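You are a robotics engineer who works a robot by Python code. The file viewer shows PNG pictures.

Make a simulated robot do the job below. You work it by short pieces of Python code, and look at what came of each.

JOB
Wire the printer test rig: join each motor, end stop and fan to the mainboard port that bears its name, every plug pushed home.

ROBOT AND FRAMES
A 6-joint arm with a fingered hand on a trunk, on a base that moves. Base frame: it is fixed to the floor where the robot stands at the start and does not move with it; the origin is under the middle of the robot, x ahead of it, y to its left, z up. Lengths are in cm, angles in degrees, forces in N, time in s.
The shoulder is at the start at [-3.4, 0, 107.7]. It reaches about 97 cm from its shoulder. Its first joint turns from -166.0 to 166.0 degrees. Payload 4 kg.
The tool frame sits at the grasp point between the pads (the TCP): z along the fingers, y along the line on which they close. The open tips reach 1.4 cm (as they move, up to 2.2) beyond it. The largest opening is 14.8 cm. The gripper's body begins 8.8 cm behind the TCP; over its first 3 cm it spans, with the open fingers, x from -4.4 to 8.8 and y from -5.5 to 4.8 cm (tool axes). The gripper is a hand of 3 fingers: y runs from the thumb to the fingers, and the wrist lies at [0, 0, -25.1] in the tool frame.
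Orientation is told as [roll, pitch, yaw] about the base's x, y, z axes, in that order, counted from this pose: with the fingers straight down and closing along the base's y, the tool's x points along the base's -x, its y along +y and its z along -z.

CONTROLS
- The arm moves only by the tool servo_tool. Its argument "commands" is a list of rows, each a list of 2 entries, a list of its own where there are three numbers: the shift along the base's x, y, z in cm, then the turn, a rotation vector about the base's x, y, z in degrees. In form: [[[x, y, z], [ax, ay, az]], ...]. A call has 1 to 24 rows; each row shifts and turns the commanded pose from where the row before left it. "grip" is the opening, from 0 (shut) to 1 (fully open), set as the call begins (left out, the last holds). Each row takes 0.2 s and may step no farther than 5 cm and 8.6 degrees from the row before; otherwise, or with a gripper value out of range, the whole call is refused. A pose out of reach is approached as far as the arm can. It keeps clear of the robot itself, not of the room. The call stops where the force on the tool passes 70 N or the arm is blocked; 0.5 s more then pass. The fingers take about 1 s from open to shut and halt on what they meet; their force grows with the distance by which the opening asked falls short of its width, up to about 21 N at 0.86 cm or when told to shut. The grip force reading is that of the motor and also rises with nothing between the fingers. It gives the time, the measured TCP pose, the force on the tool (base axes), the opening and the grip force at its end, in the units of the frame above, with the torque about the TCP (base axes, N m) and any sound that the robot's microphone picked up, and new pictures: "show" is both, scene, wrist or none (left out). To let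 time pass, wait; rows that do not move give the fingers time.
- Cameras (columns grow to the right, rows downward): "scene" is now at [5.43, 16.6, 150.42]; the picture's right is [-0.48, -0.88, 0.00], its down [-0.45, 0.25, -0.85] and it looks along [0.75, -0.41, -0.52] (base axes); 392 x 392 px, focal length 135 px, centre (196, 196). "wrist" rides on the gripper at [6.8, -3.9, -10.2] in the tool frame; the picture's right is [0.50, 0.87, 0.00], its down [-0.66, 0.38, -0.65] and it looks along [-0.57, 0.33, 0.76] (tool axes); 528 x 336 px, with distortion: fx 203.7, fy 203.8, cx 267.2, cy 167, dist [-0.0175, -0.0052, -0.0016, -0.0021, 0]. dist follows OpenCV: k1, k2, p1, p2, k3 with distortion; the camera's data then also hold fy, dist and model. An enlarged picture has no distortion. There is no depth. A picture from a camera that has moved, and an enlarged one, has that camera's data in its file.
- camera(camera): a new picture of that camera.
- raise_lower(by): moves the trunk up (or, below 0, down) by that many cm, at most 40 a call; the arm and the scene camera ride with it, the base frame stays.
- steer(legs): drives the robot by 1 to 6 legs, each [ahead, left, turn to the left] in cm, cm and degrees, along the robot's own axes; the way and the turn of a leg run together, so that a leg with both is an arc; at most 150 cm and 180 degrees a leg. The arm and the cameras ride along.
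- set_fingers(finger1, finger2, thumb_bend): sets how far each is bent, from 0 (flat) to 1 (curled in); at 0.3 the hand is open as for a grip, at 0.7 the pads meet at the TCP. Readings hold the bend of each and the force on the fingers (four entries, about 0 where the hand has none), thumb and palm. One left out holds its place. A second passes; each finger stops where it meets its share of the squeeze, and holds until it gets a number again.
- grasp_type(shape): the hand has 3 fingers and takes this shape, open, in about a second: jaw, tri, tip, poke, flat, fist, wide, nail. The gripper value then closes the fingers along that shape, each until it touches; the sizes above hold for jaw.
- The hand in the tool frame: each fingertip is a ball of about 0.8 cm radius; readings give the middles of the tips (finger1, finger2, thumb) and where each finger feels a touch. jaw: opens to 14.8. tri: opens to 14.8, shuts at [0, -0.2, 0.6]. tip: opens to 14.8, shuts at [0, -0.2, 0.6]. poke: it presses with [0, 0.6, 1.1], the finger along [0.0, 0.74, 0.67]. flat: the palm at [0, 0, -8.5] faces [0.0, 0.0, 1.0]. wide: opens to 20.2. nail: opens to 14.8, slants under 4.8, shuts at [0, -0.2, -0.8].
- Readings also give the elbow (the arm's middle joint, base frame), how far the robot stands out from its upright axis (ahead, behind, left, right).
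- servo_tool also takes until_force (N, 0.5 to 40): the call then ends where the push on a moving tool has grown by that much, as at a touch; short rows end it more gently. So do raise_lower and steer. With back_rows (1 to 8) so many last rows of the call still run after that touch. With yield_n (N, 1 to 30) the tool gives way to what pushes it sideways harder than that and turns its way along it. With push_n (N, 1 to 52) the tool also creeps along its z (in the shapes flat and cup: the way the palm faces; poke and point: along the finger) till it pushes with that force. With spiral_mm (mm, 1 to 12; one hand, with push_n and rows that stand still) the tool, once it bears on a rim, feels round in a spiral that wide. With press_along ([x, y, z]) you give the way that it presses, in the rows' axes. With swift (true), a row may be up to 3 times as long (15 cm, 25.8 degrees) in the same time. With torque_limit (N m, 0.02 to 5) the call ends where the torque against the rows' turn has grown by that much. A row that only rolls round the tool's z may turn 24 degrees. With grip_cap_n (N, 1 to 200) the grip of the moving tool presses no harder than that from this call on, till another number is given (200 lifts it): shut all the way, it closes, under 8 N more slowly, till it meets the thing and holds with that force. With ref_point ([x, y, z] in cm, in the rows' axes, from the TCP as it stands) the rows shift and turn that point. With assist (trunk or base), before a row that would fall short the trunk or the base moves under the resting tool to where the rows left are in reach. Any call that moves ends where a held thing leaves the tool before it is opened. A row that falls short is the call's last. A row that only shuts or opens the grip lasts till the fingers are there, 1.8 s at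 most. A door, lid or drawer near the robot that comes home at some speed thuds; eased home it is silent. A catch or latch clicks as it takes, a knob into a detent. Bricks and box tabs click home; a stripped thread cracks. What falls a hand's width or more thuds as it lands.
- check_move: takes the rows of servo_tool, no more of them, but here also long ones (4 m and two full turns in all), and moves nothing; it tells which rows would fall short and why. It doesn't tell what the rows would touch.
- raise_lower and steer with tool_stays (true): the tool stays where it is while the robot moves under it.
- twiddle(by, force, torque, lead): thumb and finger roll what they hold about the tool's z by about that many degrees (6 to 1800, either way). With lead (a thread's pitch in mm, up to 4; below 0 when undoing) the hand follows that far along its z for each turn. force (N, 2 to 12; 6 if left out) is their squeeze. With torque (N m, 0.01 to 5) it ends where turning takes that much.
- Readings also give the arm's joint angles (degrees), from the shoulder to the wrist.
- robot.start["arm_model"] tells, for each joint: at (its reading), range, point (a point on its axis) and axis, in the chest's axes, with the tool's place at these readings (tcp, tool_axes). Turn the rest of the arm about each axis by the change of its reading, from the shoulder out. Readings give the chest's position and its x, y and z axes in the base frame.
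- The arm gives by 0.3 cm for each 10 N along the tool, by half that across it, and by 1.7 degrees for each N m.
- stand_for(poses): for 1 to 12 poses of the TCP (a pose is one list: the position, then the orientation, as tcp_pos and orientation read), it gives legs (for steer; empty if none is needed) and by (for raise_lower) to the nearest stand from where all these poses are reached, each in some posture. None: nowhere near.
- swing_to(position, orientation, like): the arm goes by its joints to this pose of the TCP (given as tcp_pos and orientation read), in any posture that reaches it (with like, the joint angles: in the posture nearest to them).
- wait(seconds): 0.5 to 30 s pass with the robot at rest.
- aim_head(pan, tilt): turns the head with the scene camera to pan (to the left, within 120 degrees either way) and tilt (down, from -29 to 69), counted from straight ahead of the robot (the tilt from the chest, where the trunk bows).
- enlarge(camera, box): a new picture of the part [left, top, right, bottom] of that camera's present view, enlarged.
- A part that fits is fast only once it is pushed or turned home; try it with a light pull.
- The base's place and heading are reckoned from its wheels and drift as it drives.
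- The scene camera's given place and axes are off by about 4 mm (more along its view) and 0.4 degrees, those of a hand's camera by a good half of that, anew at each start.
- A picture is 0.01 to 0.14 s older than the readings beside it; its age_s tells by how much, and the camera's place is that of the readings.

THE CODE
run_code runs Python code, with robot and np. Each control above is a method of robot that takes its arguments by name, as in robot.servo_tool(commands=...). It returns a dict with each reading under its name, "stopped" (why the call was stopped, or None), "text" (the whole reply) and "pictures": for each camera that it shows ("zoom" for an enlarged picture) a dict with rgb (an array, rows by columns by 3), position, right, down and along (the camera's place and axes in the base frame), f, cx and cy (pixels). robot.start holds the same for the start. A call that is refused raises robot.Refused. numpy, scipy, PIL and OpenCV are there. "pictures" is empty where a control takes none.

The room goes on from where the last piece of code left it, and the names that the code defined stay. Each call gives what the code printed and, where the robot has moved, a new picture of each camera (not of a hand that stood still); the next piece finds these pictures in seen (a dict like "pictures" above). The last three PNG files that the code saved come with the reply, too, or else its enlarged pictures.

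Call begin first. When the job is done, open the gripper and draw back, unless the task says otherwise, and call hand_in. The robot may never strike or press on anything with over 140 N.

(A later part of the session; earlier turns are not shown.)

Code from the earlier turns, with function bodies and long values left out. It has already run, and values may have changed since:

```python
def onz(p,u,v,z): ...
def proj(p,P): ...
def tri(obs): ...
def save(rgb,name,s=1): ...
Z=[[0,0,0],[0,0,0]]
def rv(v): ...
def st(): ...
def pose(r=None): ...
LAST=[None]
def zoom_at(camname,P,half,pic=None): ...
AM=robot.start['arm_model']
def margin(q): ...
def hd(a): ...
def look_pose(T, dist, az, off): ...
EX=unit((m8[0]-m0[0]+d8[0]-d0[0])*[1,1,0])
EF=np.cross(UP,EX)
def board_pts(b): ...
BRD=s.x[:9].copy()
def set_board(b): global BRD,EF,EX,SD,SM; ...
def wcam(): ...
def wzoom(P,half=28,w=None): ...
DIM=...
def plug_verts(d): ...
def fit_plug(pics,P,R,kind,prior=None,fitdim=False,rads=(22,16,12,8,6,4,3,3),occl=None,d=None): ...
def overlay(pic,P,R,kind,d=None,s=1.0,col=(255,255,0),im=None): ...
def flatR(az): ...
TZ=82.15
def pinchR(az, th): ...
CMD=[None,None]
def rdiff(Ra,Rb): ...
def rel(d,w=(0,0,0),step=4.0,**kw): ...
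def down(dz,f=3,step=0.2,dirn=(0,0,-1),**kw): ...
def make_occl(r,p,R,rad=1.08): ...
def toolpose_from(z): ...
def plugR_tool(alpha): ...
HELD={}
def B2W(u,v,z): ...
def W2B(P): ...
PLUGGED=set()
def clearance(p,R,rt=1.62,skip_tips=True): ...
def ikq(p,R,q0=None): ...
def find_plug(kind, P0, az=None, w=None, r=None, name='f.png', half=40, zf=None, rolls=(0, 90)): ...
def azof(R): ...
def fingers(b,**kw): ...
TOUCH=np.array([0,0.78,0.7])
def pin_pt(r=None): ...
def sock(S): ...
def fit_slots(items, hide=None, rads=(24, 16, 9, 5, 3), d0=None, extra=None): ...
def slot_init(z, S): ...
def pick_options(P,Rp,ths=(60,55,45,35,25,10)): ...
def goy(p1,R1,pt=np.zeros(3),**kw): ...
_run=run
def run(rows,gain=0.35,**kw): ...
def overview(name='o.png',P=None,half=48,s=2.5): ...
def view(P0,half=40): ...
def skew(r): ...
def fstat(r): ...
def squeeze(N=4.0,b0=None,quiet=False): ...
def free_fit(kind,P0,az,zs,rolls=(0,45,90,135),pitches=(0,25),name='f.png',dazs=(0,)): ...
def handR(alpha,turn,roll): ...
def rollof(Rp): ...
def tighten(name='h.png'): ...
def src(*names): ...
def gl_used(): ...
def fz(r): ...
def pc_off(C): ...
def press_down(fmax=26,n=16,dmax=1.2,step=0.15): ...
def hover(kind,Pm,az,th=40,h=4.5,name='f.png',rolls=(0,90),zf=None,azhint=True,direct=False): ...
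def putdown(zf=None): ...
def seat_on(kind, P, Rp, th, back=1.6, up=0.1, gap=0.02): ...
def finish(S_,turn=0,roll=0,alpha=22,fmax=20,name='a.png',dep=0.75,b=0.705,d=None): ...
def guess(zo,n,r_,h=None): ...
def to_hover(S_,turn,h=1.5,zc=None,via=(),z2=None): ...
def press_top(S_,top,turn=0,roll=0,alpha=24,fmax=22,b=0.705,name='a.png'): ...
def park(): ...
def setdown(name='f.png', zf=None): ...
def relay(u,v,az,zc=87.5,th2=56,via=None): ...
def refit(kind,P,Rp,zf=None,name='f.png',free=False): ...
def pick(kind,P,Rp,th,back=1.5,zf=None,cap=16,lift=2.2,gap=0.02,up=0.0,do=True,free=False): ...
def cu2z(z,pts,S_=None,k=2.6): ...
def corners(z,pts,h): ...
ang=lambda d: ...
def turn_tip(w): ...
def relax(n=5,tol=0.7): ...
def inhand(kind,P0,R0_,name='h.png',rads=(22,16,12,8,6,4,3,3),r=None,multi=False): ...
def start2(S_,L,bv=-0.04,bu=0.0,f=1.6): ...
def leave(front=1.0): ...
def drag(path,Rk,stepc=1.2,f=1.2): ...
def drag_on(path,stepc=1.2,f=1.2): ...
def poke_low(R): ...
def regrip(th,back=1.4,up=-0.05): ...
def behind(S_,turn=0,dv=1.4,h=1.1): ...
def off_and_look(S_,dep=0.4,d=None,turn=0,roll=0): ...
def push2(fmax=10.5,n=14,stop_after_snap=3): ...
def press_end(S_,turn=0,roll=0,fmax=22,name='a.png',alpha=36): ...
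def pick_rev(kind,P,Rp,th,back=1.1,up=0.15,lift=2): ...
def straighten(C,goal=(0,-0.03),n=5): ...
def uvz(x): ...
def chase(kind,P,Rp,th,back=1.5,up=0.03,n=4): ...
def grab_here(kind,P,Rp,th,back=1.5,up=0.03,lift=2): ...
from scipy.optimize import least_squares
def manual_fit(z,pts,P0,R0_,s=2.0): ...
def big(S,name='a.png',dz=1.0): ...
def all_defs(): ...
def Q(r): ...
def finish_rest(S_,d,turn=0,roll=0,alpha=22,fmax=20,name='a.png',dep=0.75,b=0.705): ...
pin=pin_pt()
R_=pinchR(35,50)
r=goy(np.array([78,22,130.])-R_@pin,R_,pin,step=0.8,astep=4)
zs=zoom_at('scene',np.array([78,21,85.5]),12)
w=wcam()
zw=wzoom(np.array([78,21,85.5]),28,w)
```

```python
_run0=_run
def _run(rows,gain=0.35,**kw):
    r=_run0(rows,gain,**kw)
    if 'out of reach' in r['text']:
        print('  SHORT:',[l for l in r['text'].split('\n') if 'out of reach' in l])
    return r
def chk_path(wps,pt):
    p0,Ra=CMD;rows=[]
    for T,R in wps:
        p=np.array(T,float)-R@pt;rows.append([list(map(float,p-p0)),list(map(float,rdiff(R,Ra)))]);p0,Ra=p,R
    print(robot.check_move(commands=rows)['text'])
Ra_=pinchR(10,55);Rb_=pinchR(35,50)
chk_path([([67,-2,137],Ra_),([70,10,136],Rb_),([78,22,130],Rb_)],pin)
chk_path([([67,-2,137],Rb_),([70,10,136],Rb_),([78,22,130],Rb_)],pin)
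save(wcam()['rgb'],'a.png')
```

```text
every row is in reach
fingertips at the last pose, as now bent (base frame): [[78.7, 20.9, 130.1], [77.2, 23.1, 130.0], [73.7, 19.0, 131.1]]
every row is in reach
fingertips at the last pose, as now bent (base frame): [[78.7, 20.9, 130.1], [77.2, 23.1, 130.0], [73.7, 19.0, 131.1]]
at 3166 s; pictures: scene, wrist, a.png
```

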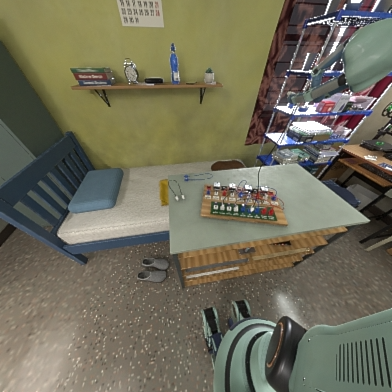

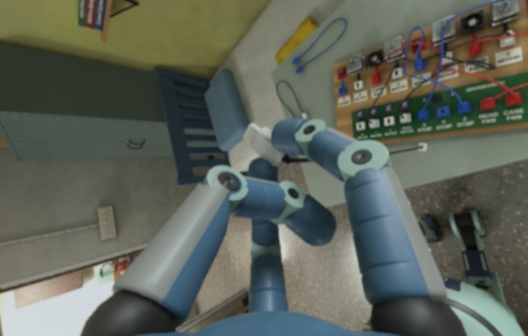

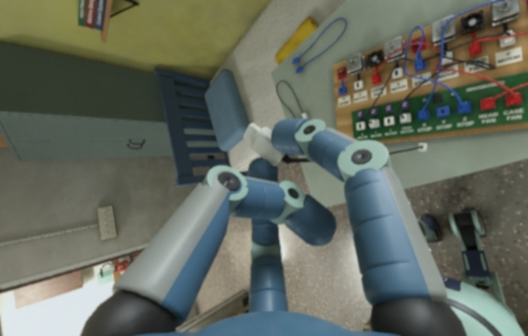

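```python
R_=Rb_
for T_ in ([67,-2,138],[70,10,137],[78,22,130]):
    r=goy(np.array(T_,float)-R_@pin,R_,pin,step=0.8,astep=4)
robot.wait(seconds=3);print(r['tcp_pos'])
zs=zoom_at('scene',np.array([78,21,85.5]),12);save(zs['rgb'],'a.png',2)
w=wcam();zw=wzoom(np.array([78,21,85.5]),28,w);save(zw['rgb'],'b.png',1.5)
```

```text
[77.69, 21.83, 130.53]
at 3180 s; pictures: scene, wrist, a.png, b.png
```

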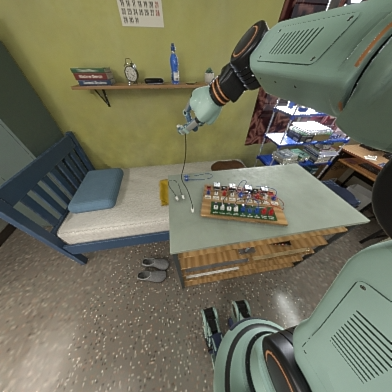

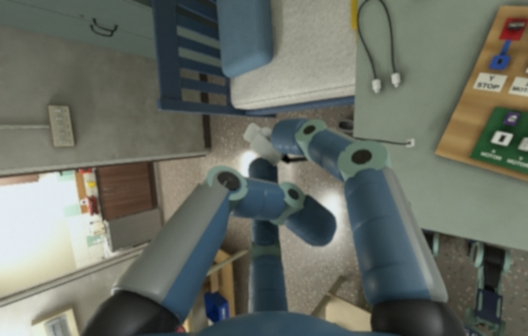

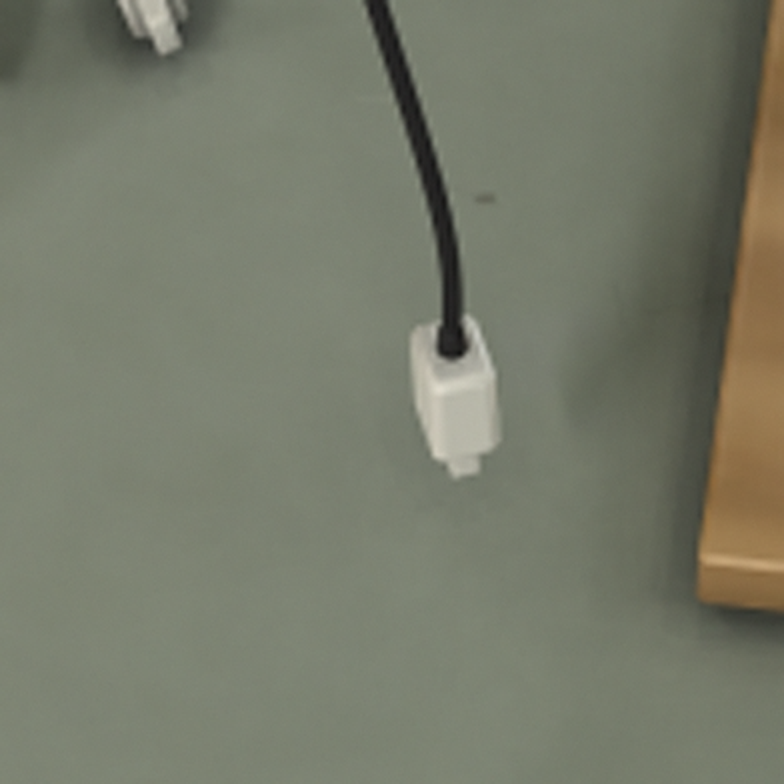

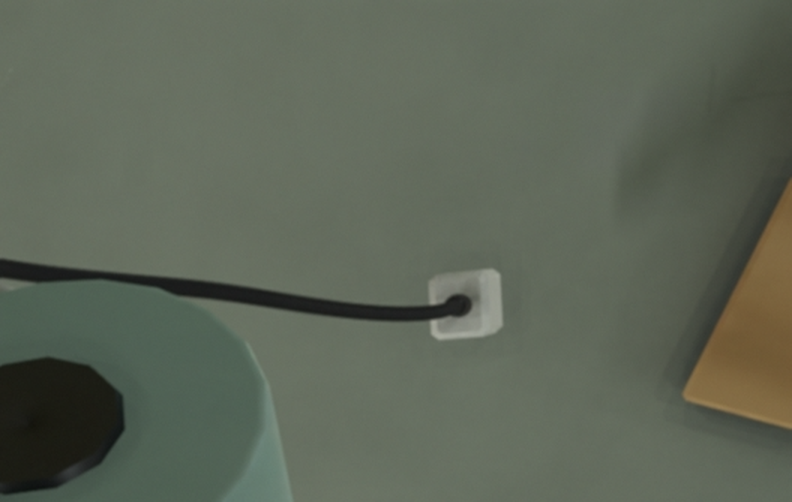

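```python
Ph=tri([(zs,452/2,345/2),(zw,459/1.5,305/1.5)])[0];print(Ph)
a_=onz(zw,499/1.5,272/1.5,Ph[2]-2);b_=onz(zw,502/1.5,330/1.5,Ph[2]-2);azp=np.degrees(np.arctan2(*(a_-b_)[1::-1]));print(azp)
a0=CMD[0]+CMD[1]@pin
gap=Ph[2]-3.5-TZ;print('gap',gap)
D=-hd(azp)
r=goy(a0+[0,0,-gap-0.3]-R_@pin,R_,pin,step=0.4)
zs=zoom_at('scene',np.array([78,20,84.]),12);save(zs['rgb'],'b.png',1)
r=goy(a0+[0,0,-gap-1.0]+3*D-R_@pin,R_,pin,step=0.5)
r=goy(a0+[0,0,-gap-4.5]+6*D-R_@pin,R_,pin,step=0.5)
robot.wait(seconds=1)
zs=zoom_at('scene',np.array([77,20,84.]),12);save(zs['rgb'],'a.png',1.5)
```

```text
[76.5  19.71 87.8 ]
-4.490110680096994
gap 2.153954273664894
at 3185 s; pictures: scene, wrist, b.png, a.png
```

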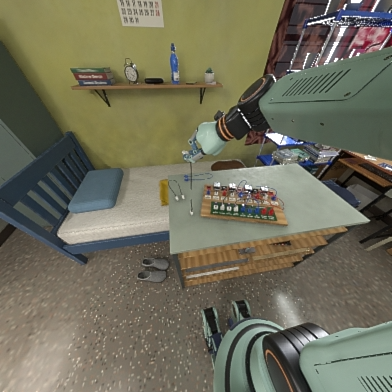

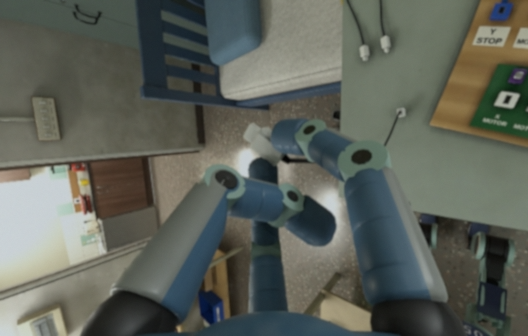

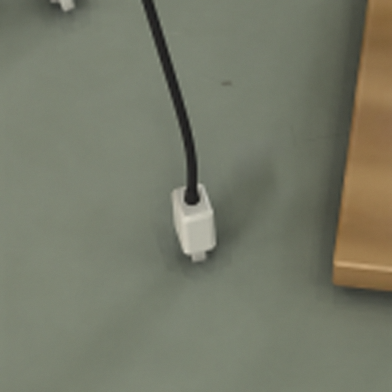

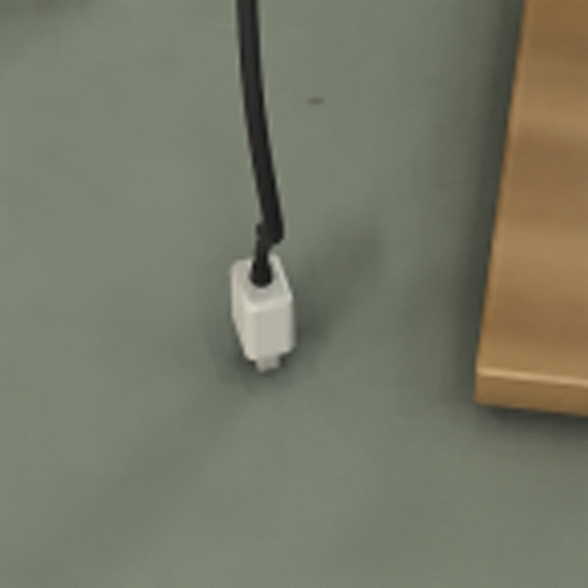

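```python
r=goy(a0+[0,0,-gap-3.2]+12*D-R_@pin,R_,pin,step=0.5)
robot.wait(seconds=1)
zs=zoom_at('scene',np.array([77,20,84.]),12);save(zs['rgb'],'b.png',1.2)
r=goy(a0+[0,0,-gap-5]+16*D-R_@pin,R_,pin,step=0.5)
robot.wait(seconds=1);print(r['tcp_pos'])
zs=zoom_at('scene',np.array([77,20,84.]),12);save(zs['rgb'],'a.png',1.2)
```

```text
[61.87, 23.05, 123.42]
at 3191 s; pictures: scene, wrist, b.png, a.png
```

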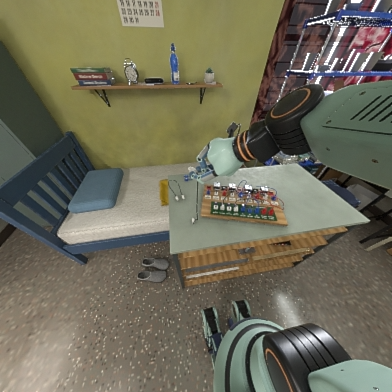

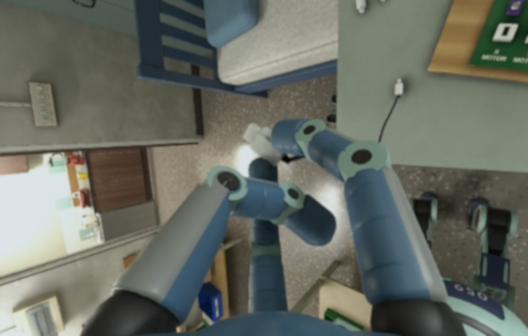

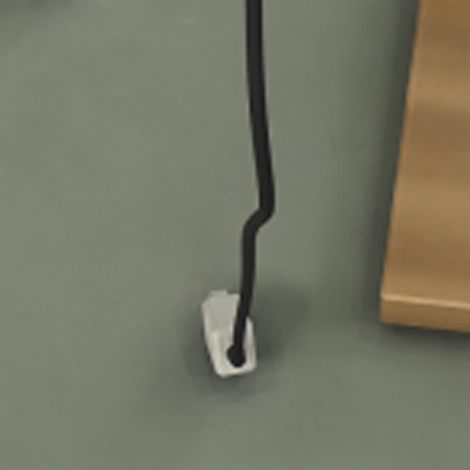

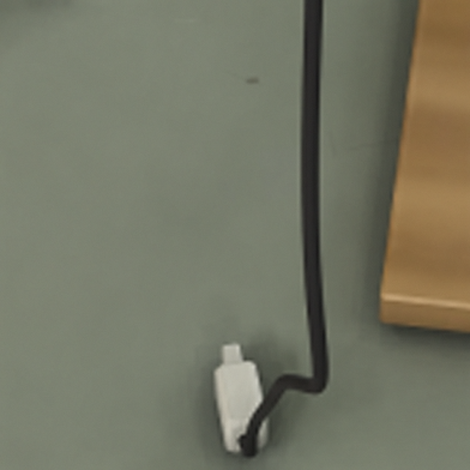

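```python
R_=pinchR(55,30)
for T_ in ([63,26,117],[62,20,110],[60,8,100],[58,-1,90],[58,0,86]):
    r=goy(np.array(T_,float)-R_@pin,R_,pin,step=1.0,astep=4)
print(r['finger forces'],skew(r))
inhand('w',HELD['P'],HELD['R'],'h.png',multi=True)
zo=overview('a.png',np.array([66,12,83.]),40)
```

```text
[8.5, 8.5, 0.0, 0.0, 0.0, 0.0] (-0.09, -0.12)
in hand alpha 63.3 off [ 0.  -0.2 -1.8] pinch in plug [-1.47  0.29 -0.04] [(51.0, 60, 106)] N [8.5, 8.5]
at 3205 s; pictures: scene, wrist, h.png, a.png
```

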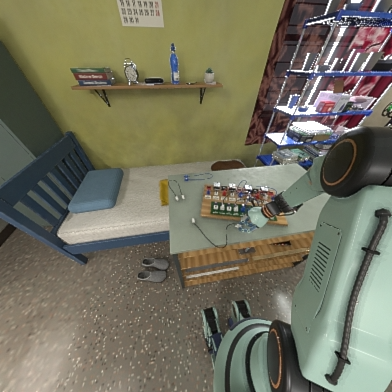

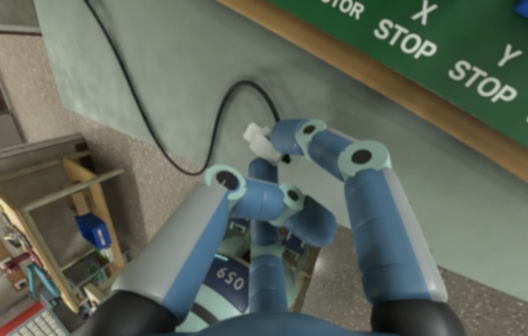

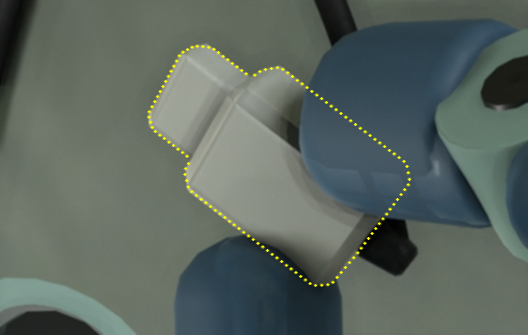

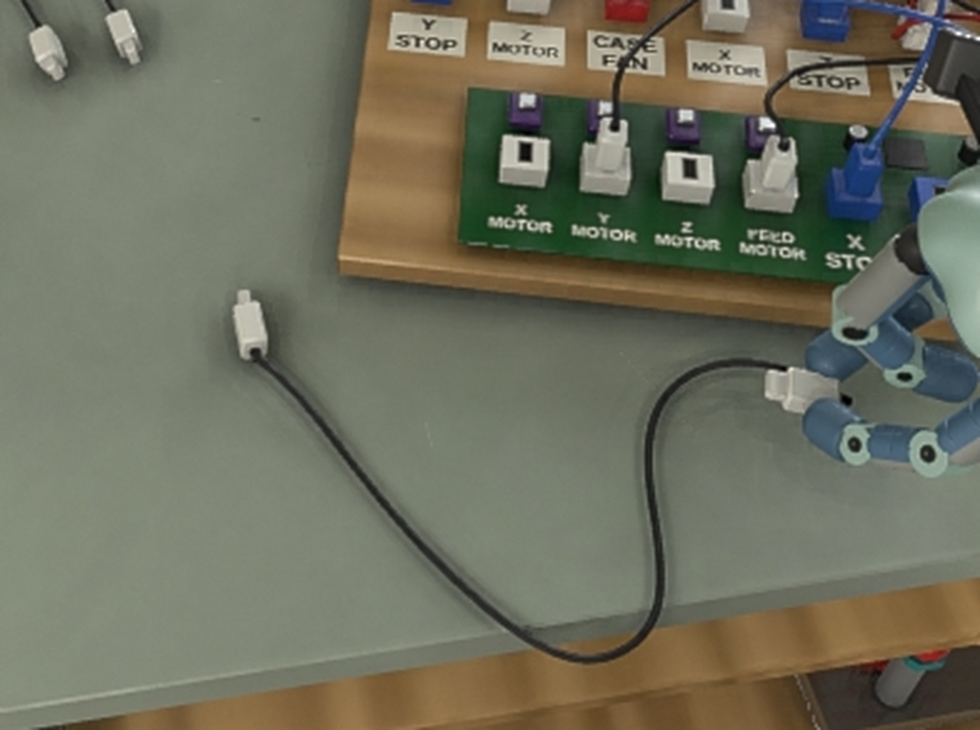

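```python
pin=pin_pt()
for az_,th_,T_ in ((55,5,[58,0,88]),(-60,5,[58,-1,88]),(-60,27,[58,-2,86])):
    R_=pinchR(az_,th_);r=goy(np.array(T_,float)-R_@pin,R_,pin,step=1.5,astep=5)
c,a2=setdown();print(c,a2)
rel([0,0,3],step=1)
save(wcam()['rgb'],'b.png',1.3)
zo=overview('a.png',np.array([66,8,83.]),40)
```

```text
[57.99 -2.3  82.84] -58.28917615847952
at 3229 s; pictures: scene, wrist, b.png, a.png
```

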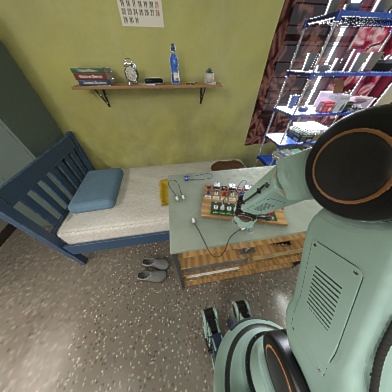

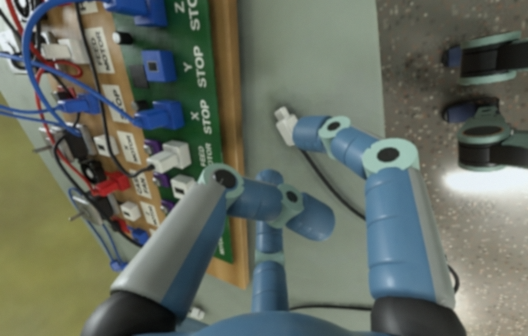

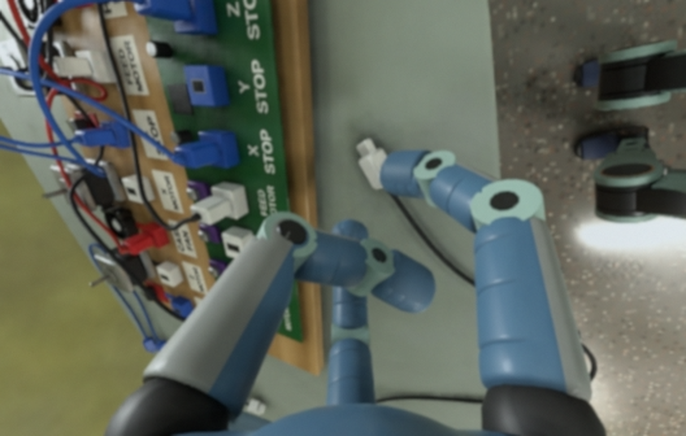

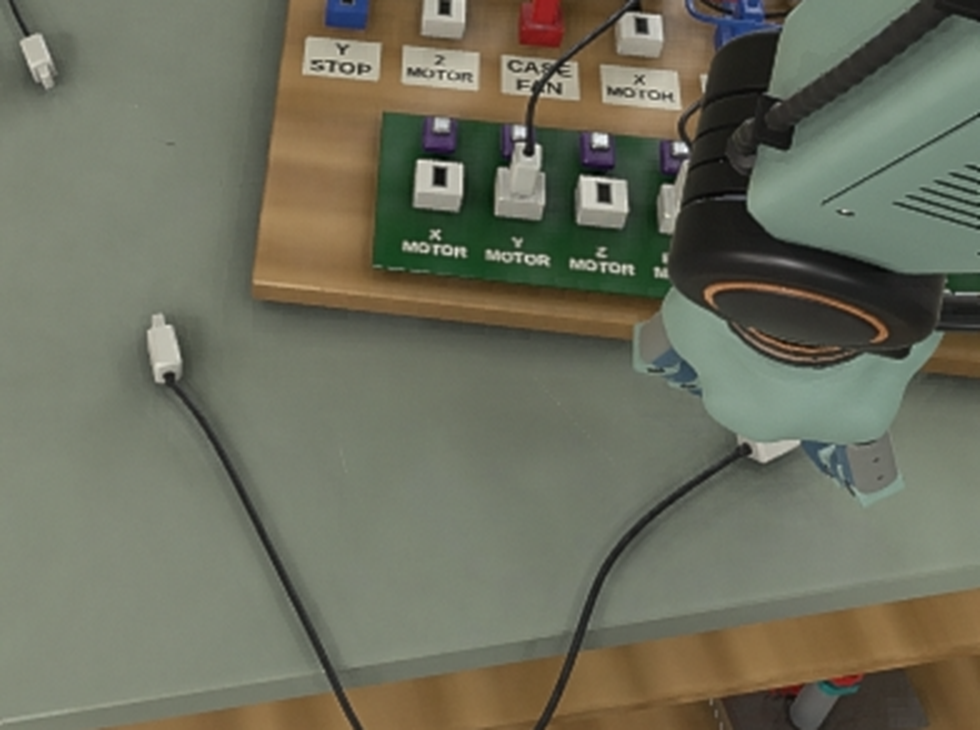

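```python
for T_ in (B2W(-12,2,86),B2W(-12,11,85.4)):
  for az_ in range(-180,180,45):
    p_,R_=look_pose(T_,25,az_,24);q_=ikq(p_,R_);print(az_,p_.round(),None if q_ is None else (q_.round(),round(margin(q_))),clearance(p_,R_,3))
save(wcam()['rgb'],'a.png')
```

```text
-180 [80.  2. 97.] (array([ 6., 26., 82.,  8., 46., 99.]), 65) (7.3, 9.0)
-135 [79.  6. 97.] (array([ 7., 28., 80., 19., 56., 48.]), 59) (6.99, 9.0)
-90 [75.  7. 97.] (array([ 8., 30., 76., 18., 70.,  6.]), 45) (6.65, 9.0)
-45 [71.  6. 97.] (array([  7.,  31.,  73.,   9.,  81., -34.]), 34) (6.33, 9.0)
0 [69.  2. 97.] (array([  5.,  31.,  73.,  -3.,  82., -74.]), 33) (6.33, 9.0)
45 [71. -2. 97.] (array([   4.,   30.,   75.,  -14.,   74., -114.]), 41) (6.56, 9.0)
90 [75. -4. 97.] (array([   4.,   28.,   78.,  -18.,   60., -156.]), 16) (6.93, 9.0)
135 [79. -2. 97.] (array([  5.,  27.,  81., -10.,  48., 156.]), 16) (7.34, 9.0)
-180 [88. -3. 96.] (array([ 8., 43., 53.,  7., 59., 99.]), 51) (5.33, 9.0)
-135 [87.  1. 96.] (array([ 9., 45., 49., 18., 70., 51.]), 45) (5.85, 9.0)
-90 [83.  3. 96.] (array([ 9., 48., 42., 17., 86.,  9.]), 29) (7.4, 9.0)
-45 [79.  1. 96.] (array([  8.,  51.,  36.,   9.,  98., -33.]), 17) (7.31, 9.0)
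0 [77. -3. 96.] (array([  7.,  52.,  35.,  -4., 100., -77.]), 15) (7.01, 9.0)
45 [79. -7. 96.] (array([   6.,   49.,   40.,  -14.,   89., -120.]), 26) (6.5, 9.0)
90 [83. -8. 96.] (array([   6.,   45.,   47.,  -16.,   73., -162.]), 10) (6.32, 9.0)
135 [87. -7. 96.] (array([  7.,  43.,  52.,  -8.,  60., 151.]), 21) (5.32, 9.0)
at 3229 s; pictures: a.png
```

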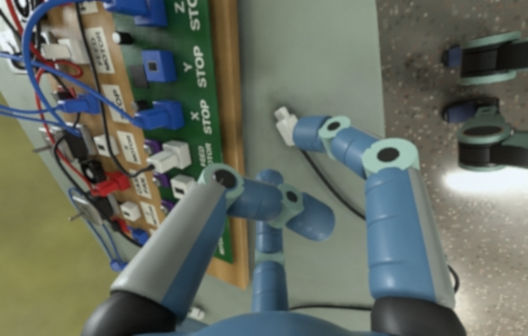

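```python
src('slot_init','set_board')
def relocalize(views,dist=28,apply=True):
    obs=[]
    for T,az in views:
        p,R=look_pose(T,dist,az,24);goy(p,R);r=st();w=wcam();oc=make_occl(r,*toolpose_from(w))
        for row in 'MD':
            for k in range(9):
                S2=(row,k);u,v=proj(w,sock(S2))
                if S2 in PLUGGED or not(50<u<480 and 25<v<280) or oc(w,sock(S2)[None])[0]:continue
                z=wzoom(sock(S2),30,w);d0,sc=slot_init(z,S2)
                if sc<0.8:print(S2,'score',sc);continue
                d,q=fit_slots([(z,S2)],rads=(9,5,3),d0=d0,extra=lambda x:np.array([x[2]/0.002]))
                print(S2,d,q)
                if q[0][0]>28:obs.append((S2,sock(S2)+d))
    idx=[k+(9 if row=='D' else 0) for (row,k),_ in obs];X=np.array([x for _,x in obs])
    s=least_squares(lambda x:(board_pts(np.r_[x,BRD[3:]])[idx,:2]-X[:,:2]).ravel()/0.1,BRD[:3],loss='soft_l1')
    print(len(obs),'board change',s.x-BRD[:3],'rms',0.1*np.std(s.fun))
    if apply:set_board(np.r_[s.x,BRD[3:]])
    save(w['rgb'],'a.png',1.5)
rel([0,0,12],step=2.5)
relocalize([(B2W(-10,4,86),-90),(B2W(-12,6,86),-160)])
```

```text
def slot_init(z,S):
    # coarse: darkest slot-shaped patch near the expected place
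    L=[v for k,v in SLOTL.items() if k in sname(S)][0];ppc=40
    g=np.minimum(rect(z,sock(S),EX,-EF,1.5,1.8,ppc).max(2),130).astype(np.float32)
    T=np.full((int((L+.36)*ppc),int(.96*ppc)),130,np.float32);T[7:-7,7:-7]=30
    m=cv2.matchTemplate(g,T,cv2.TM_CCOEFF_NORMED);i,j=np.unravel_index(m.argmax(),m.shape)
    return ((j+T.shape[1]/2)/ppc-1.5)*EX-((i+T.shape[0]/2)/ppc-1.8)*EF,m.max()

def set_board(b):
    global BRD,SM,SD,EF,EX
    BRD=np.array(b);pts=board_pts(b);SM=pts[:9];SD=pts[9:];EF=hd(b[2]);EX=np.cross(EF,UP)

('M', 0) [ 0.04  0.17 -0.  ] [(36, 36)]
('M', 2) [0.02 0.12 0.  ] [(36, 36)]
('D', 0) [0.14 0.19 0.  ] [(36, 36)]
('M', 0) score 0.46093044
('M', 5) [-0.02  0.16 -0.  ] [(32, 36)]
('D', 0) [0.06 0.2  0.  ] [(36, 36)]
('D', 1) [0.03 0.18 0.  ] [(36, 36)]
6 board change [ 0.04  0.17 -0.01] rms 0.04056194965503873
at 3242 s; pictures: scene, wrist, a.png
```

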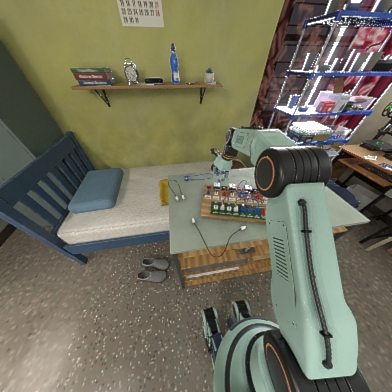

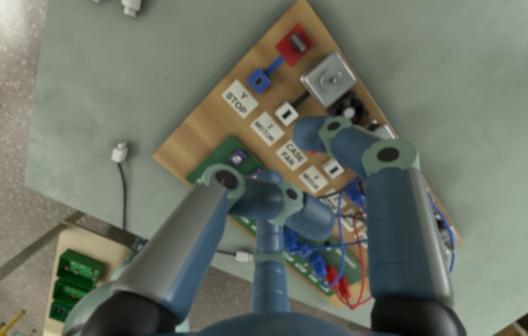

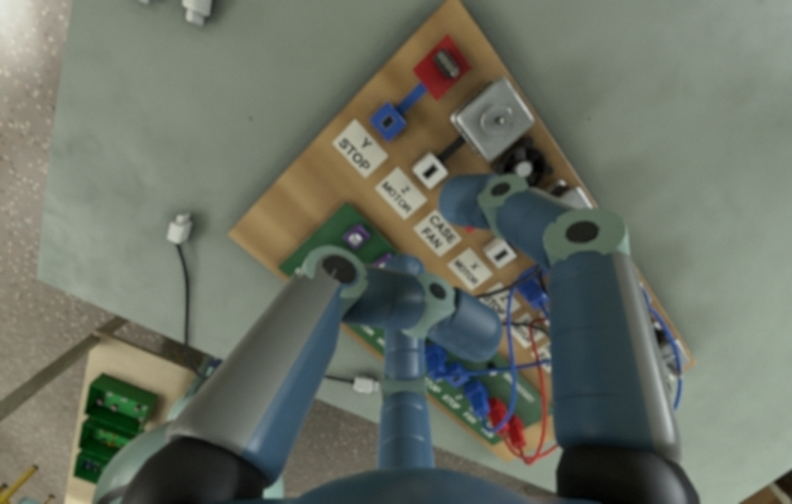

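```python
for turn_ in (0,180):
    R_=handR(38,turn_,90);p_=sock(('M',0))+[0,0,1.6]-R_@TOUCH;q_=ikq(p_,R_)
    print(turn_,'tool z in uv',np.round([R_[:,2]@EX,R_[:,2]@EF],2),None if q_ is None else (q_.round(),round(margin(q_))),clearance(p_,R_,1.6))
def hover2(kind,Pm,az,th=30,h=4.5,rolls=(0,90),dazs=(-8,8),pre=True):
    R=pinchR(az,th);Pm=np.array(Pm,float);fingers(0.605)
    p=Pm+[0,0,h]-2.3*hd(az)+2.0*R[:,0]-R@TOUCH
    if pre: goy(p+[0,0,6],R,TOUCH,step=3)
    goy(p,R,TOUCH)
    try: P,Rp=find_plug(kind,Pm,az,name=None,rolls=rolls);M=P-1.1*Rp[:,0]
    except Exception as e: print(e);M=Pm
    if np.linalg.norm((M-Pm)[:2])>1.5:M=Pm
    vw=view(Pm);res=[]
    for M_ in (M,Pm):
        M_=np.r_[M_[:2],TZ+0.85]
        for da in dazs:
            for ro in rolls:
                Rp=flatR(az+da)@rv([ro,0,0]);P=M_+1.1*Rp[:,0]
                pr=lambda Pn,Rn: np.r_[((np.vstack(plug_verts(DIM[kind]))@Rn.T+Pn)[:,2].min()-TZ-0.1)/0.12,rdiff(Rn,Rp)/25,Rn[2,0]/0.15]
                res.append(fit_plug([vw[0]],P,Rp,kind,prior=pr,rads=(36,26,18,10,6,3),occl=vw[1]))
    f=max(res,key=lambda f:f[3][0][0]/f[3][0][2]);P,Rp=f[:2]
    if Rp[2,2]<-0.5 or (abs(Rp[2,2])<=0.5 and Rp[2,1]<0):Rp=Rp@rv([180,0,0])
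    print('mid',P-1.1*Rp[:,0],W2B(P-1.1*Rp[:,0]),'az %.1f'%azof(Rp),rollof(Rp),f[3]);save(overlay(vw[0],P,Rp,kind),'f.png')
    return P,Rp
goy(np.array([62,-2,100.]),pinchR(-60,10),step=3)
Pp,Rp=hover2('w',[58,-2.3,TZ+0.75],-58,th=35)
pick_options(Pp,Rp)
```

```text
0 tool z in uv [-0.62  0.  ] (array([  18.,   35.,   91.,   52.,   57., -125.]), 47) (0.09, 6.03)
180 tool z in uv [ 0.62 -0.  ] (array([-13.,  48.,  65., -35.,  81., 134.]), 34) (0.86, 6.03)
plug mid [57.95 -2.31 83.3 ] az -83.7 pitch 0.7 roll 54.1 [(54.0, 54, 54)]
mid [57.94 -2.3  83.31] [ -0.62 -10.89  83.31] az -81.7 (90, np.float64(-35.69297378635574)) [(52.0, 55, 55)]
60 (array([-13.,  34., 128., -91.,  62.,  -9.]), 19) (3.02, 0.63)
55 (array([-12.,  31., 129., -90.,  56., -13.]), 18) (3.03, 0.82)
45 (array([ -7.,  25., 129., -85.,  45., -22.]), 18) (3.04, 1.19)
35 (array([ -2.,  21., 128., -76.,  35., -36.]), 19) (3.04, 1.53)
25 (array([  3.,  19., 125., -57.,  27., -59.]), 22) (3.04, 1.83)
10 (array([  12.,   20.,  120.,  -15.,   26., -106.]), 27) (2.9, 2.18)
at 3256 s; pictures: scene, wrist, f.png
```

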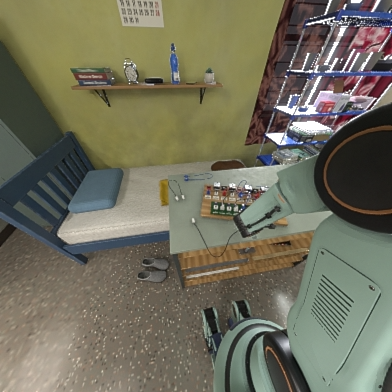

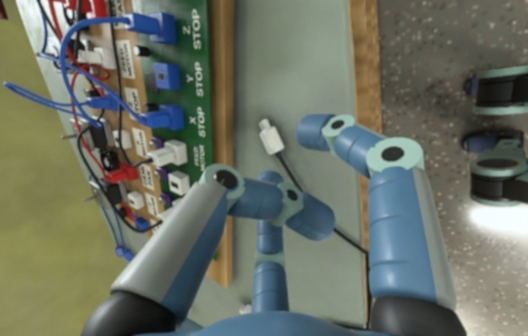

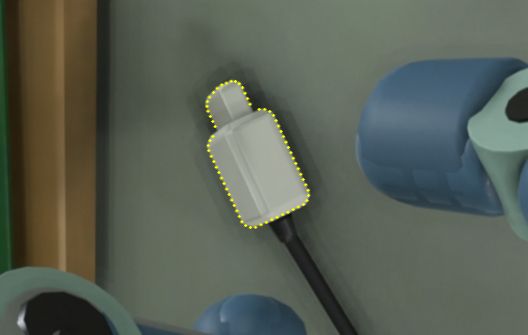

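```python
Mq=Pp-1.1*Rp[:,0];Mq[2]=TZ+0.85
v1=view(Mq,30);save(v1[0]['rgb'],'a.png',1.3)
R_=pinchR(-82,40);p_=Mq+[0,0,3.6]-1.8*hd(-82)-1.5*R_[:,0]-R_@TOUCH
p_=Mq+[0,0,4.0]-3.0*hd(-82)-1.0*R_[:,0]-R_@TOUCH
goy(p_,R_,TOUCH)
v2=view(Mq,30);save(v2[0]['rgb'],'b.png',1.3)
Pp,Rp=free_fit('w',Mq,-82,[v1,v2],rolls=(0,30,60,90,135),pitches=(0,))
```

```text
plug mid [57.94 -2.28 83.21] [ -0.63 -10.9   83.21] az -83.4 pitch 0.1 roll 54.5 [(73.0, 73, 73), (71.0, 71, 83)]
at 3258 s; pictures: scene, wrist, a.png, b.png, f.png
```

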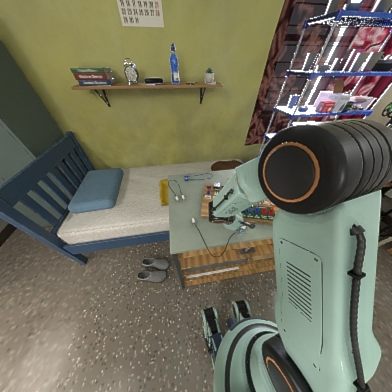

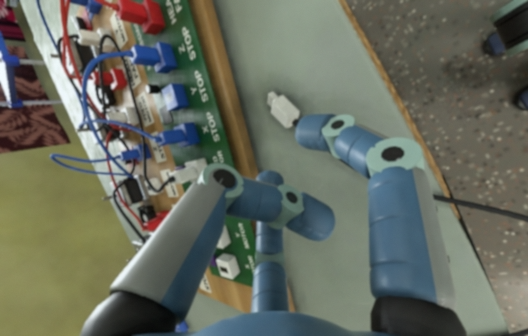

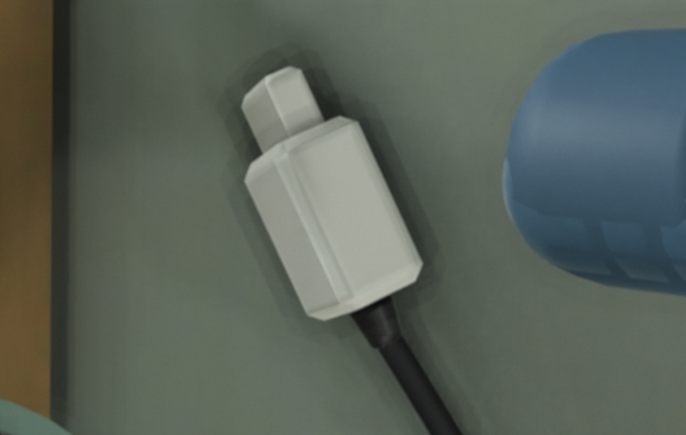

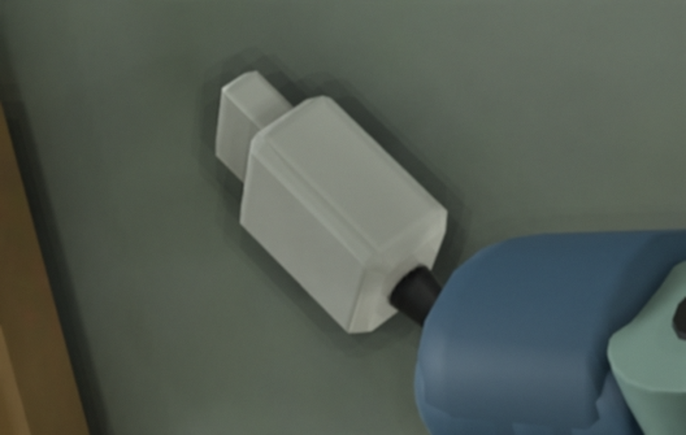

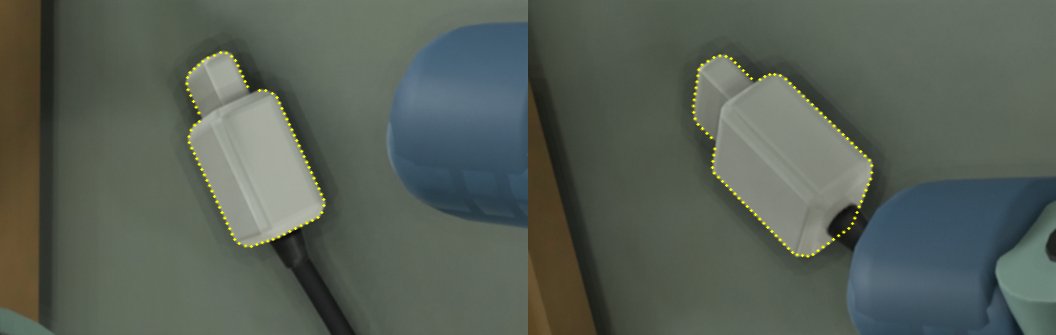

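```python
Pp,Rp=free_fit('w',Mq,-83,[v1,v2],rolls=(0,),pitches=(0,),name='b.png')
assert rollof(Rp)[0]==0
Pp[2]=TZ+0.9
P2,R2=pick('w',Pp,Rp,55,back=1.45,up=0.06)
tighten()
```

```text
Traceback (most recent call last):
  File "code361", line 1, in <module>
    Pp,Rp=free_fit('w',Mq,-83,[v1,v2],rolls=(0,),pitches=(0,),name='b.png')
          ~~~~~~~~^^^^^^^^^^^^^^^^^^^^^^^^^^^^^^^^^^^^^^^^^^^^^^^^^^^^^^^^^
  File "code91", line 17, in free_fit
    f=cands[2*i];cen.append((pic,*proj(pic,f[0]-1.1*f[1][:,0])))
      ~~~~~^^^^^
IndexError: list index out of range
at 3258 s; pictures: none, as the robot has not moved
```

```python
Pp,Rp=free_fit('w',Mq,-83,[v1,v2],rolls=(0,-5),pitches=(0,),name='b.png')
assert rollof(Rp)[0]==0 and abs(rollof(Rp)[1])<12
Pp[2]=TZ+0.9
P2,R2=pick('w',Pp,Rp,55,back=1.45,up=0.06)
tighten()
```

```text
plug mid [58.27 -2.23 82.61] [ -0.83 -10.63  82.61] az -82.8 pitch -1.2 roll 6.1 [(57.0, 73, 74), (30.0, 33, 74)]
touch in plug [-1.51  0.09  0.14] z 83.23 [[1.87, 0.97, 0.58], [-1.83, 0.97, 0.59]]
refit [ -1.03 -11.05  83.16] az -85.1 (22.0, 37, 76)
Traceback (most recent call last):
  File "code362", line 4, in <module>
    P2,R2=pick('w',Pp,Rp,55,back=1.45,up=0.06)
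          ~~~~^^^^^^^^^^^^^^^^^^^^^^^^^^^^^^^^
  File "code213", line 17, in pick
    if not good or np.linalg.norm(P2-P)>0.7: raise RuntimeError('fit poor or moved')
                                             ^^^^^^^^^^^^^^^^^^^^^^^^^^^^^^^^^^^^^^^
RuntimeError: fit poor or moved
at 3265 s; pictures: scene, wrist, b.png, f.png
```

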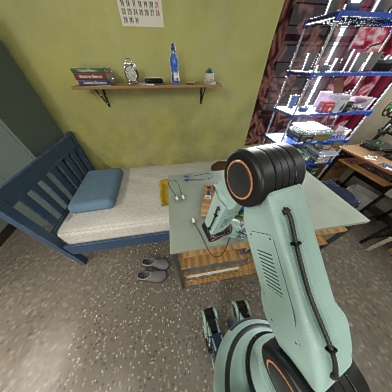

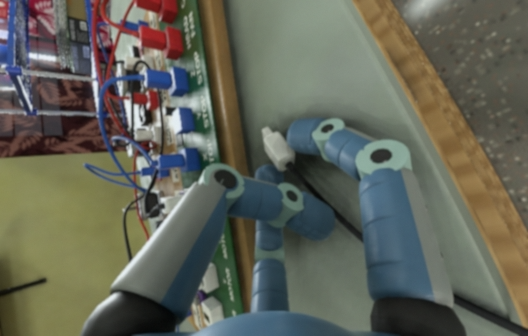

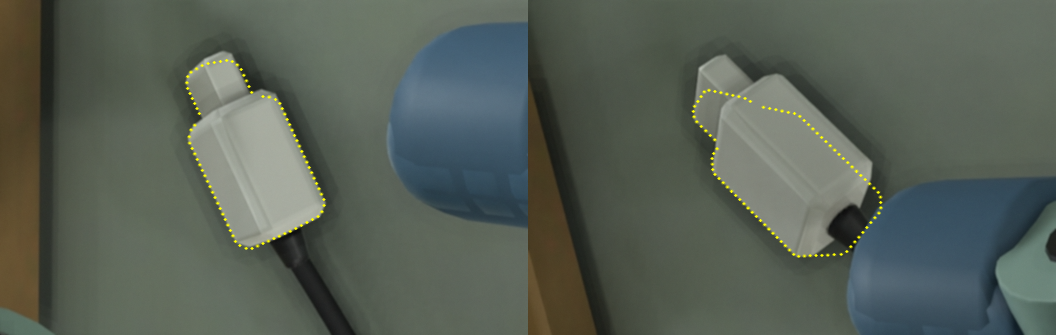

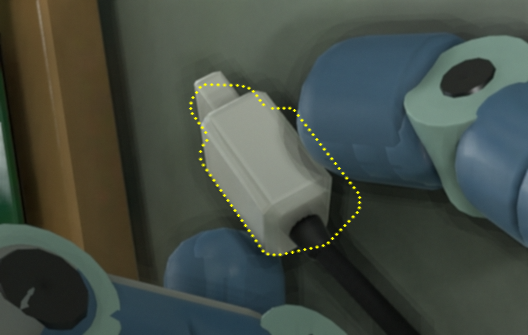

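```python
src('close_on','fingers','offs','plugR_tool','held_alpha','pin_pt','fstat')
Rg=flatR(-83)@rv([54,0,0]);Pg=np.array([57.94,-2.28,83.21])+1.1*Rg[:,0]
P2,R2,good=refit('w',Pg,Rg,name='b.png');print(rollof(R2))
rel([0,0,1.8],step=0.6)
az=azof(R2);R_=rv(hd(az)*12)@pinchR(az,35);G_=P2-1.35*R2[:,0]+[0,0,0.12]
print(clearance(G_-R_@TOUCH,R_,2.1),G_)
fingers(0.612)
goy(G_+[0,0,1.6]-R_@TOUCH,R_,TOUCH,step=1,astep=4)
r=down(1.6,2.0,0.1);print(r['stopped'],r['contact_force'],r['finger forces'])
P2,R2,good=refit('w',P2,R2);tp=CMD[0]+CMD[1]@TOUCH;print(rollof(R2),flatR(az).T@(tp-P2))
```

```text
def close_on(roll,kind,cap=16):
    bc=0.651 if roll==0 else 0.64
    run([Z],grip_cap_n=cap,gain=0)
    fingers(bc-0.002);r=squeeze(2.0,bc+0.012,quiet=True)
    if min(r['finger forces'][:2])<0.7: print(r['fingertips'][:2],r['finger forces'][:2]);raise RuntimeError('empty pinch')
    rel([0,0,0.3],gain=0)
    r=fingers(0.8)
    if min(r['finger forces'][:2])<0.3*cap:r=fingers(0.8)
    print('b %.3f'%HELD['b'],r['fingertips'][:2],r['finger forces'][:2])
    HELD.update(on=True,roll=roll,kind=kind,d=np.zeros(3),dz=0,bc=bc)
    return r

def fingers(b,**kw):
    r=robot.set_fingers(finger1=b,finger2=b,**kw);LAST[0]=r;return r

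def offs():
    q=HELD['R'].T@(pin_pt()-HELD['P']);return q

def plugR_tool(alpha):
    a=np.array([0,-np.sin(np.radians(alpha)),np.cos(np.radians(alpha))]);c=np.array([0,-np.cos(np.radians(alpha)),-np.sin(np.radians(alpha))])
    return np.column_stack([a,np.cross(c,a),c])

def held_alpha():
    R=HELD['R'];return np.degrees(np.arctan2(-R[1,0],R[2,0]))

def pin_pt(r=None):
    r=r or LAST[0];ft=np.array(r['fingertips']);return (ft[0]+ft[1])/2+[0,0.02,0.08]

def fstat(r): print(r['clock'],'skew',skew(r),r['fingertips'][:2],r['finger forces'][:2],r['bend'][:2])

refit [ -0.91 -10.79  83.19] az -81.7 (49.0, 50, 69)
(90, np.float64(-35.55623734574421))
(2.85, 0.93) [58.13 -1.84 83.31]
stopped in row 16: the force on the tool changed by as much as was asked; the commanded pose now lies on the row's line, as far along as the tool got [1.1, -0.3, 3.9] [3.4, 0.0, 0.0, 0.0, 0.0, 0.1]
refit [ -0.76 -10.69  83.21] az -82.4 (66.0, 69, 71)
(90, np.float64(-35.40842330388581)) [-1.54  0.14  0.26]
at 3274 s; pictures: scene, wrist, b.png, f.png
```

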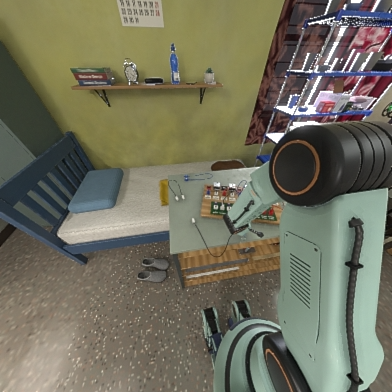

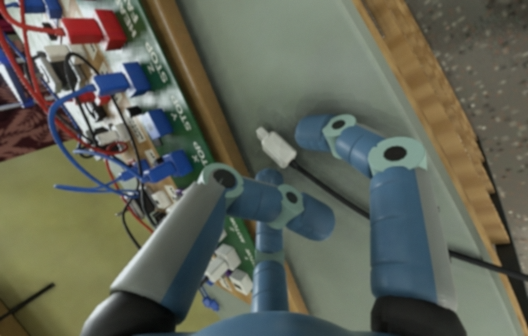

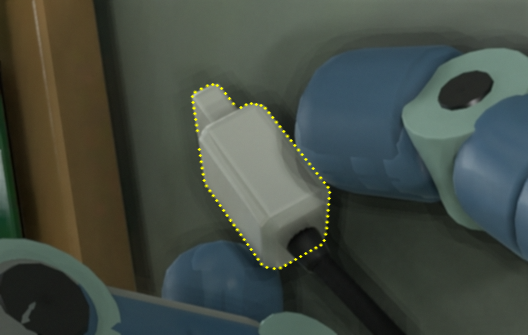

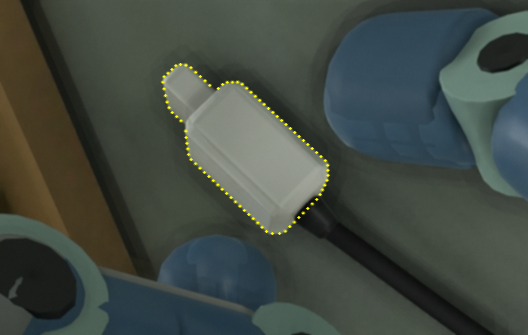

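```python
r=fingers(0.626);print(r['fingertips'][:2],r['finger forces'][:2],r['contact_force'])
tp=CMD[0]+CMD[1]@TOUCH;e_=P2-1.35*R2[:,0]+[0,0,0.05]-tp;print(e_)
rel(e_*[1,1,0],gain=0);r=down(max(-e_[2],0.05),1.5,0.08)
for b_ in (0.634,0.642,0.650):
    r=fingers(b_);p_,Rm_=pose(r);print(b_,[(p_+Rm_@np.array(t_))[2].round(2) for t_ in r['fingertips'][:2]],r['fingertips'][:2],r['finger forces'][:2])
P3,R3,good=refit('w',P2,R2);print(rollof(R3))
```

```text
[[1.88, 1.13, 0.63], [-2.03, 1.12, 0.59]] [0.2, 0.1] [0.2, -0.2, 1.3]
[-0.09 -0.2  -0.22]
0.634 [np.float64(82.85), np.float64(83.57)] [[1.78, 1.07, 0.53], [-1.82, 1.0, 0.61]] [0.0, 0.0]
0.642 [np.float64(82.88), np.float64(83.57)] [[1.72, 1.04, 0.54], [-1.62, 0.94, 0.61]] [0.0, 0.0]
0.65 [np.float64(83.09), np.float64(83.59)] [[1.47, 0.75, 0.54], [-1.34, 0.9, 0.54]] [0.4, 0.3]
refit [ -0.78 -10.79  83.29] az -85.8 (25.0, 39, 70)
(90, np.float64(-43.384514944396244))
at 3281 s; pictures: scene, wrist, f.png
```

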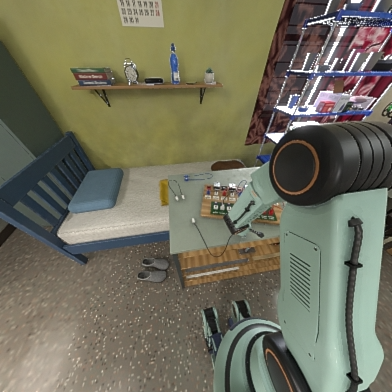

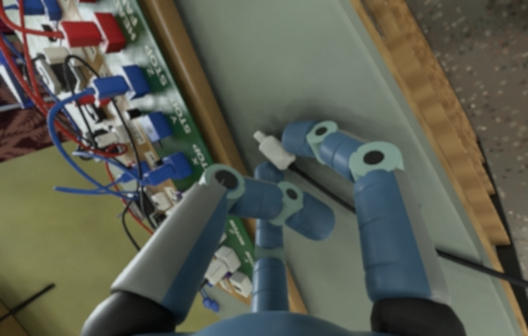

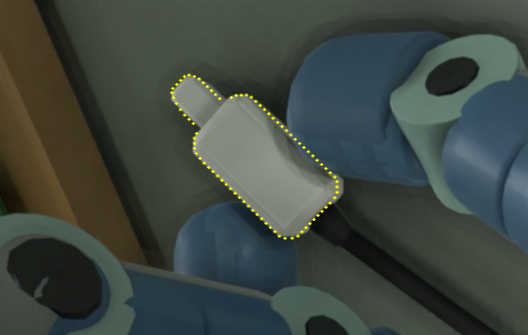

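```python
rel([0,0,-0.15],gain=0)
for b_ in (0.657,0.664):
    r=fingers(b_);p_,Rm_=pose(r);print(b_,[(p_+Rm_@np.array(t_))[2].round(2) for t_ in r['fingertips'][:2]],r['fingertips'][:2],r['finger forces'][:2])
z_,oc_=view(P2-1.1*R2[:,0]);save(z_['rgb'],'a.png',1.3)
```

```text
0.657 [np.float64(82.73), np.float64(83.47)] [[1.48, 0.95, 0.65], [-1.49, 0.88, 0.55]] [0.1, 0.1]
0.664 [np.float64(82.88), np.float64(83.39)] [[1.37, 0.81, 0.6], [-1.41, 0.85, 0.66]] [0.3, 0.2]
at 3284 s; pictures: scene, wrist, a.png
```

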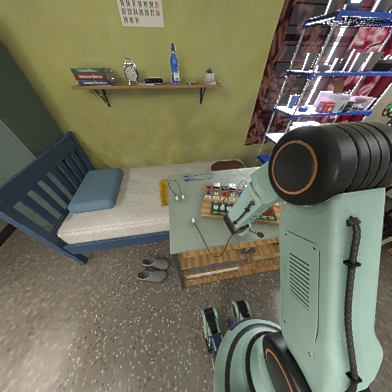

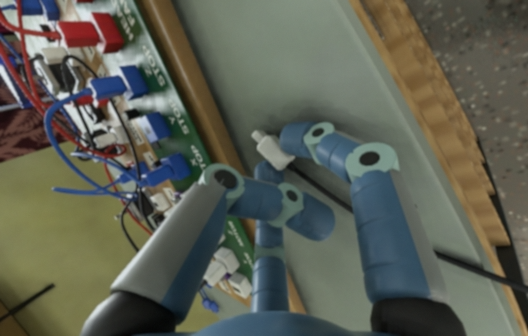

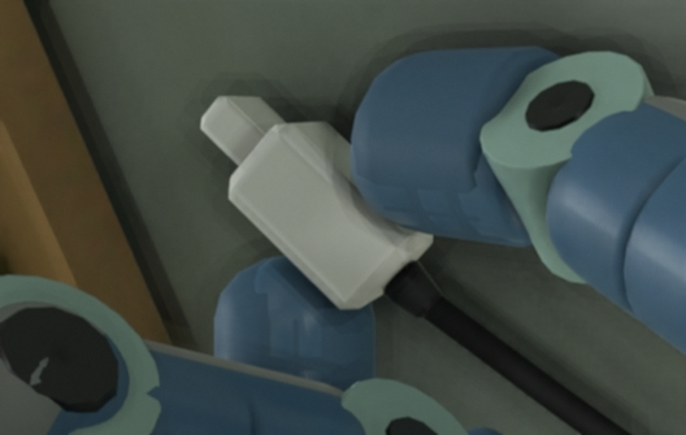

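```python
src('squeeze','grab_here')
run([Z],grip_cap_n=16,gain=0)
r=squeeze(2.0,0.672,quiet=True)
rel([0,0,0.3],gain=0);r=fingers(0.8);fstat(r)
HELD.update(on=True,roll=0,kind='w',d=np.zeros(3),dz=0,bc=0.651)
r=rel([0,0,2],step=0.6);Rh=plugR_tool(55)
inhand('w',pin_pt(r)+Rh[:,0]*1.35-0.1*Rh[:,2],Rh,'h.png',multi=True);print(skew(LAST[0]))
```

```text
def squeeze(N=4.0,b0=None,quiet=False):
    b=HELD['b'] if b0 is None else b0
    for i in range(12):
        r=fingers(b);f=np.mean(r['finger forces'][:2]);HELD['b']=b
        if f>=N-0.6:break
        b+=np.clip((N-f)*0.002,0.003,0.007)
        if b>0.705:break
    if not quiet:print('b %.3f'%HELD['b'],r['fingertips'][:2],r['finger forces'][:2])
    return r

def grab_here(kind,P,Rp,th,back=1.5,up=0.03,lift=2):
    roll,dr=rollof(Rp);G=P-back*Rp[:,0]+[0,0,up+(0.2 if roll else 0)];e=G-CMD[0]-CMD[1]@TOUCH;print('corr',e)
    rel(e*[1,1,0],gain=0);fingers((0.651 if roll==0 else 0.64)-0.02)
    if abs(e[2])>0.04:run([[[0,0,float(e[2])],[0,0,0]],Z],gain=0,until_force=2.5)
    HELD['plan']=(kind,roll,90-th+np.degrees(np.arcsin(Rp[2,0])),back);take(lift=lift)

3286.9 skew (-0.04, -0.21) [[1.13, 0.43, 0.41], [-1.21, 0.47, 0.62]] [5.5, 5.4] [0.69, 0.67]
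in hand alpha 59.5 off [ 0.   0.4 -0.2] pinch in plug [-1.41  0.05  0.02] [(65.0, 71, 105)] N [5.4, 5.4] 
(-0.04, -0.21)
at 3289 s; pictures: scene, wrist, h.png
```

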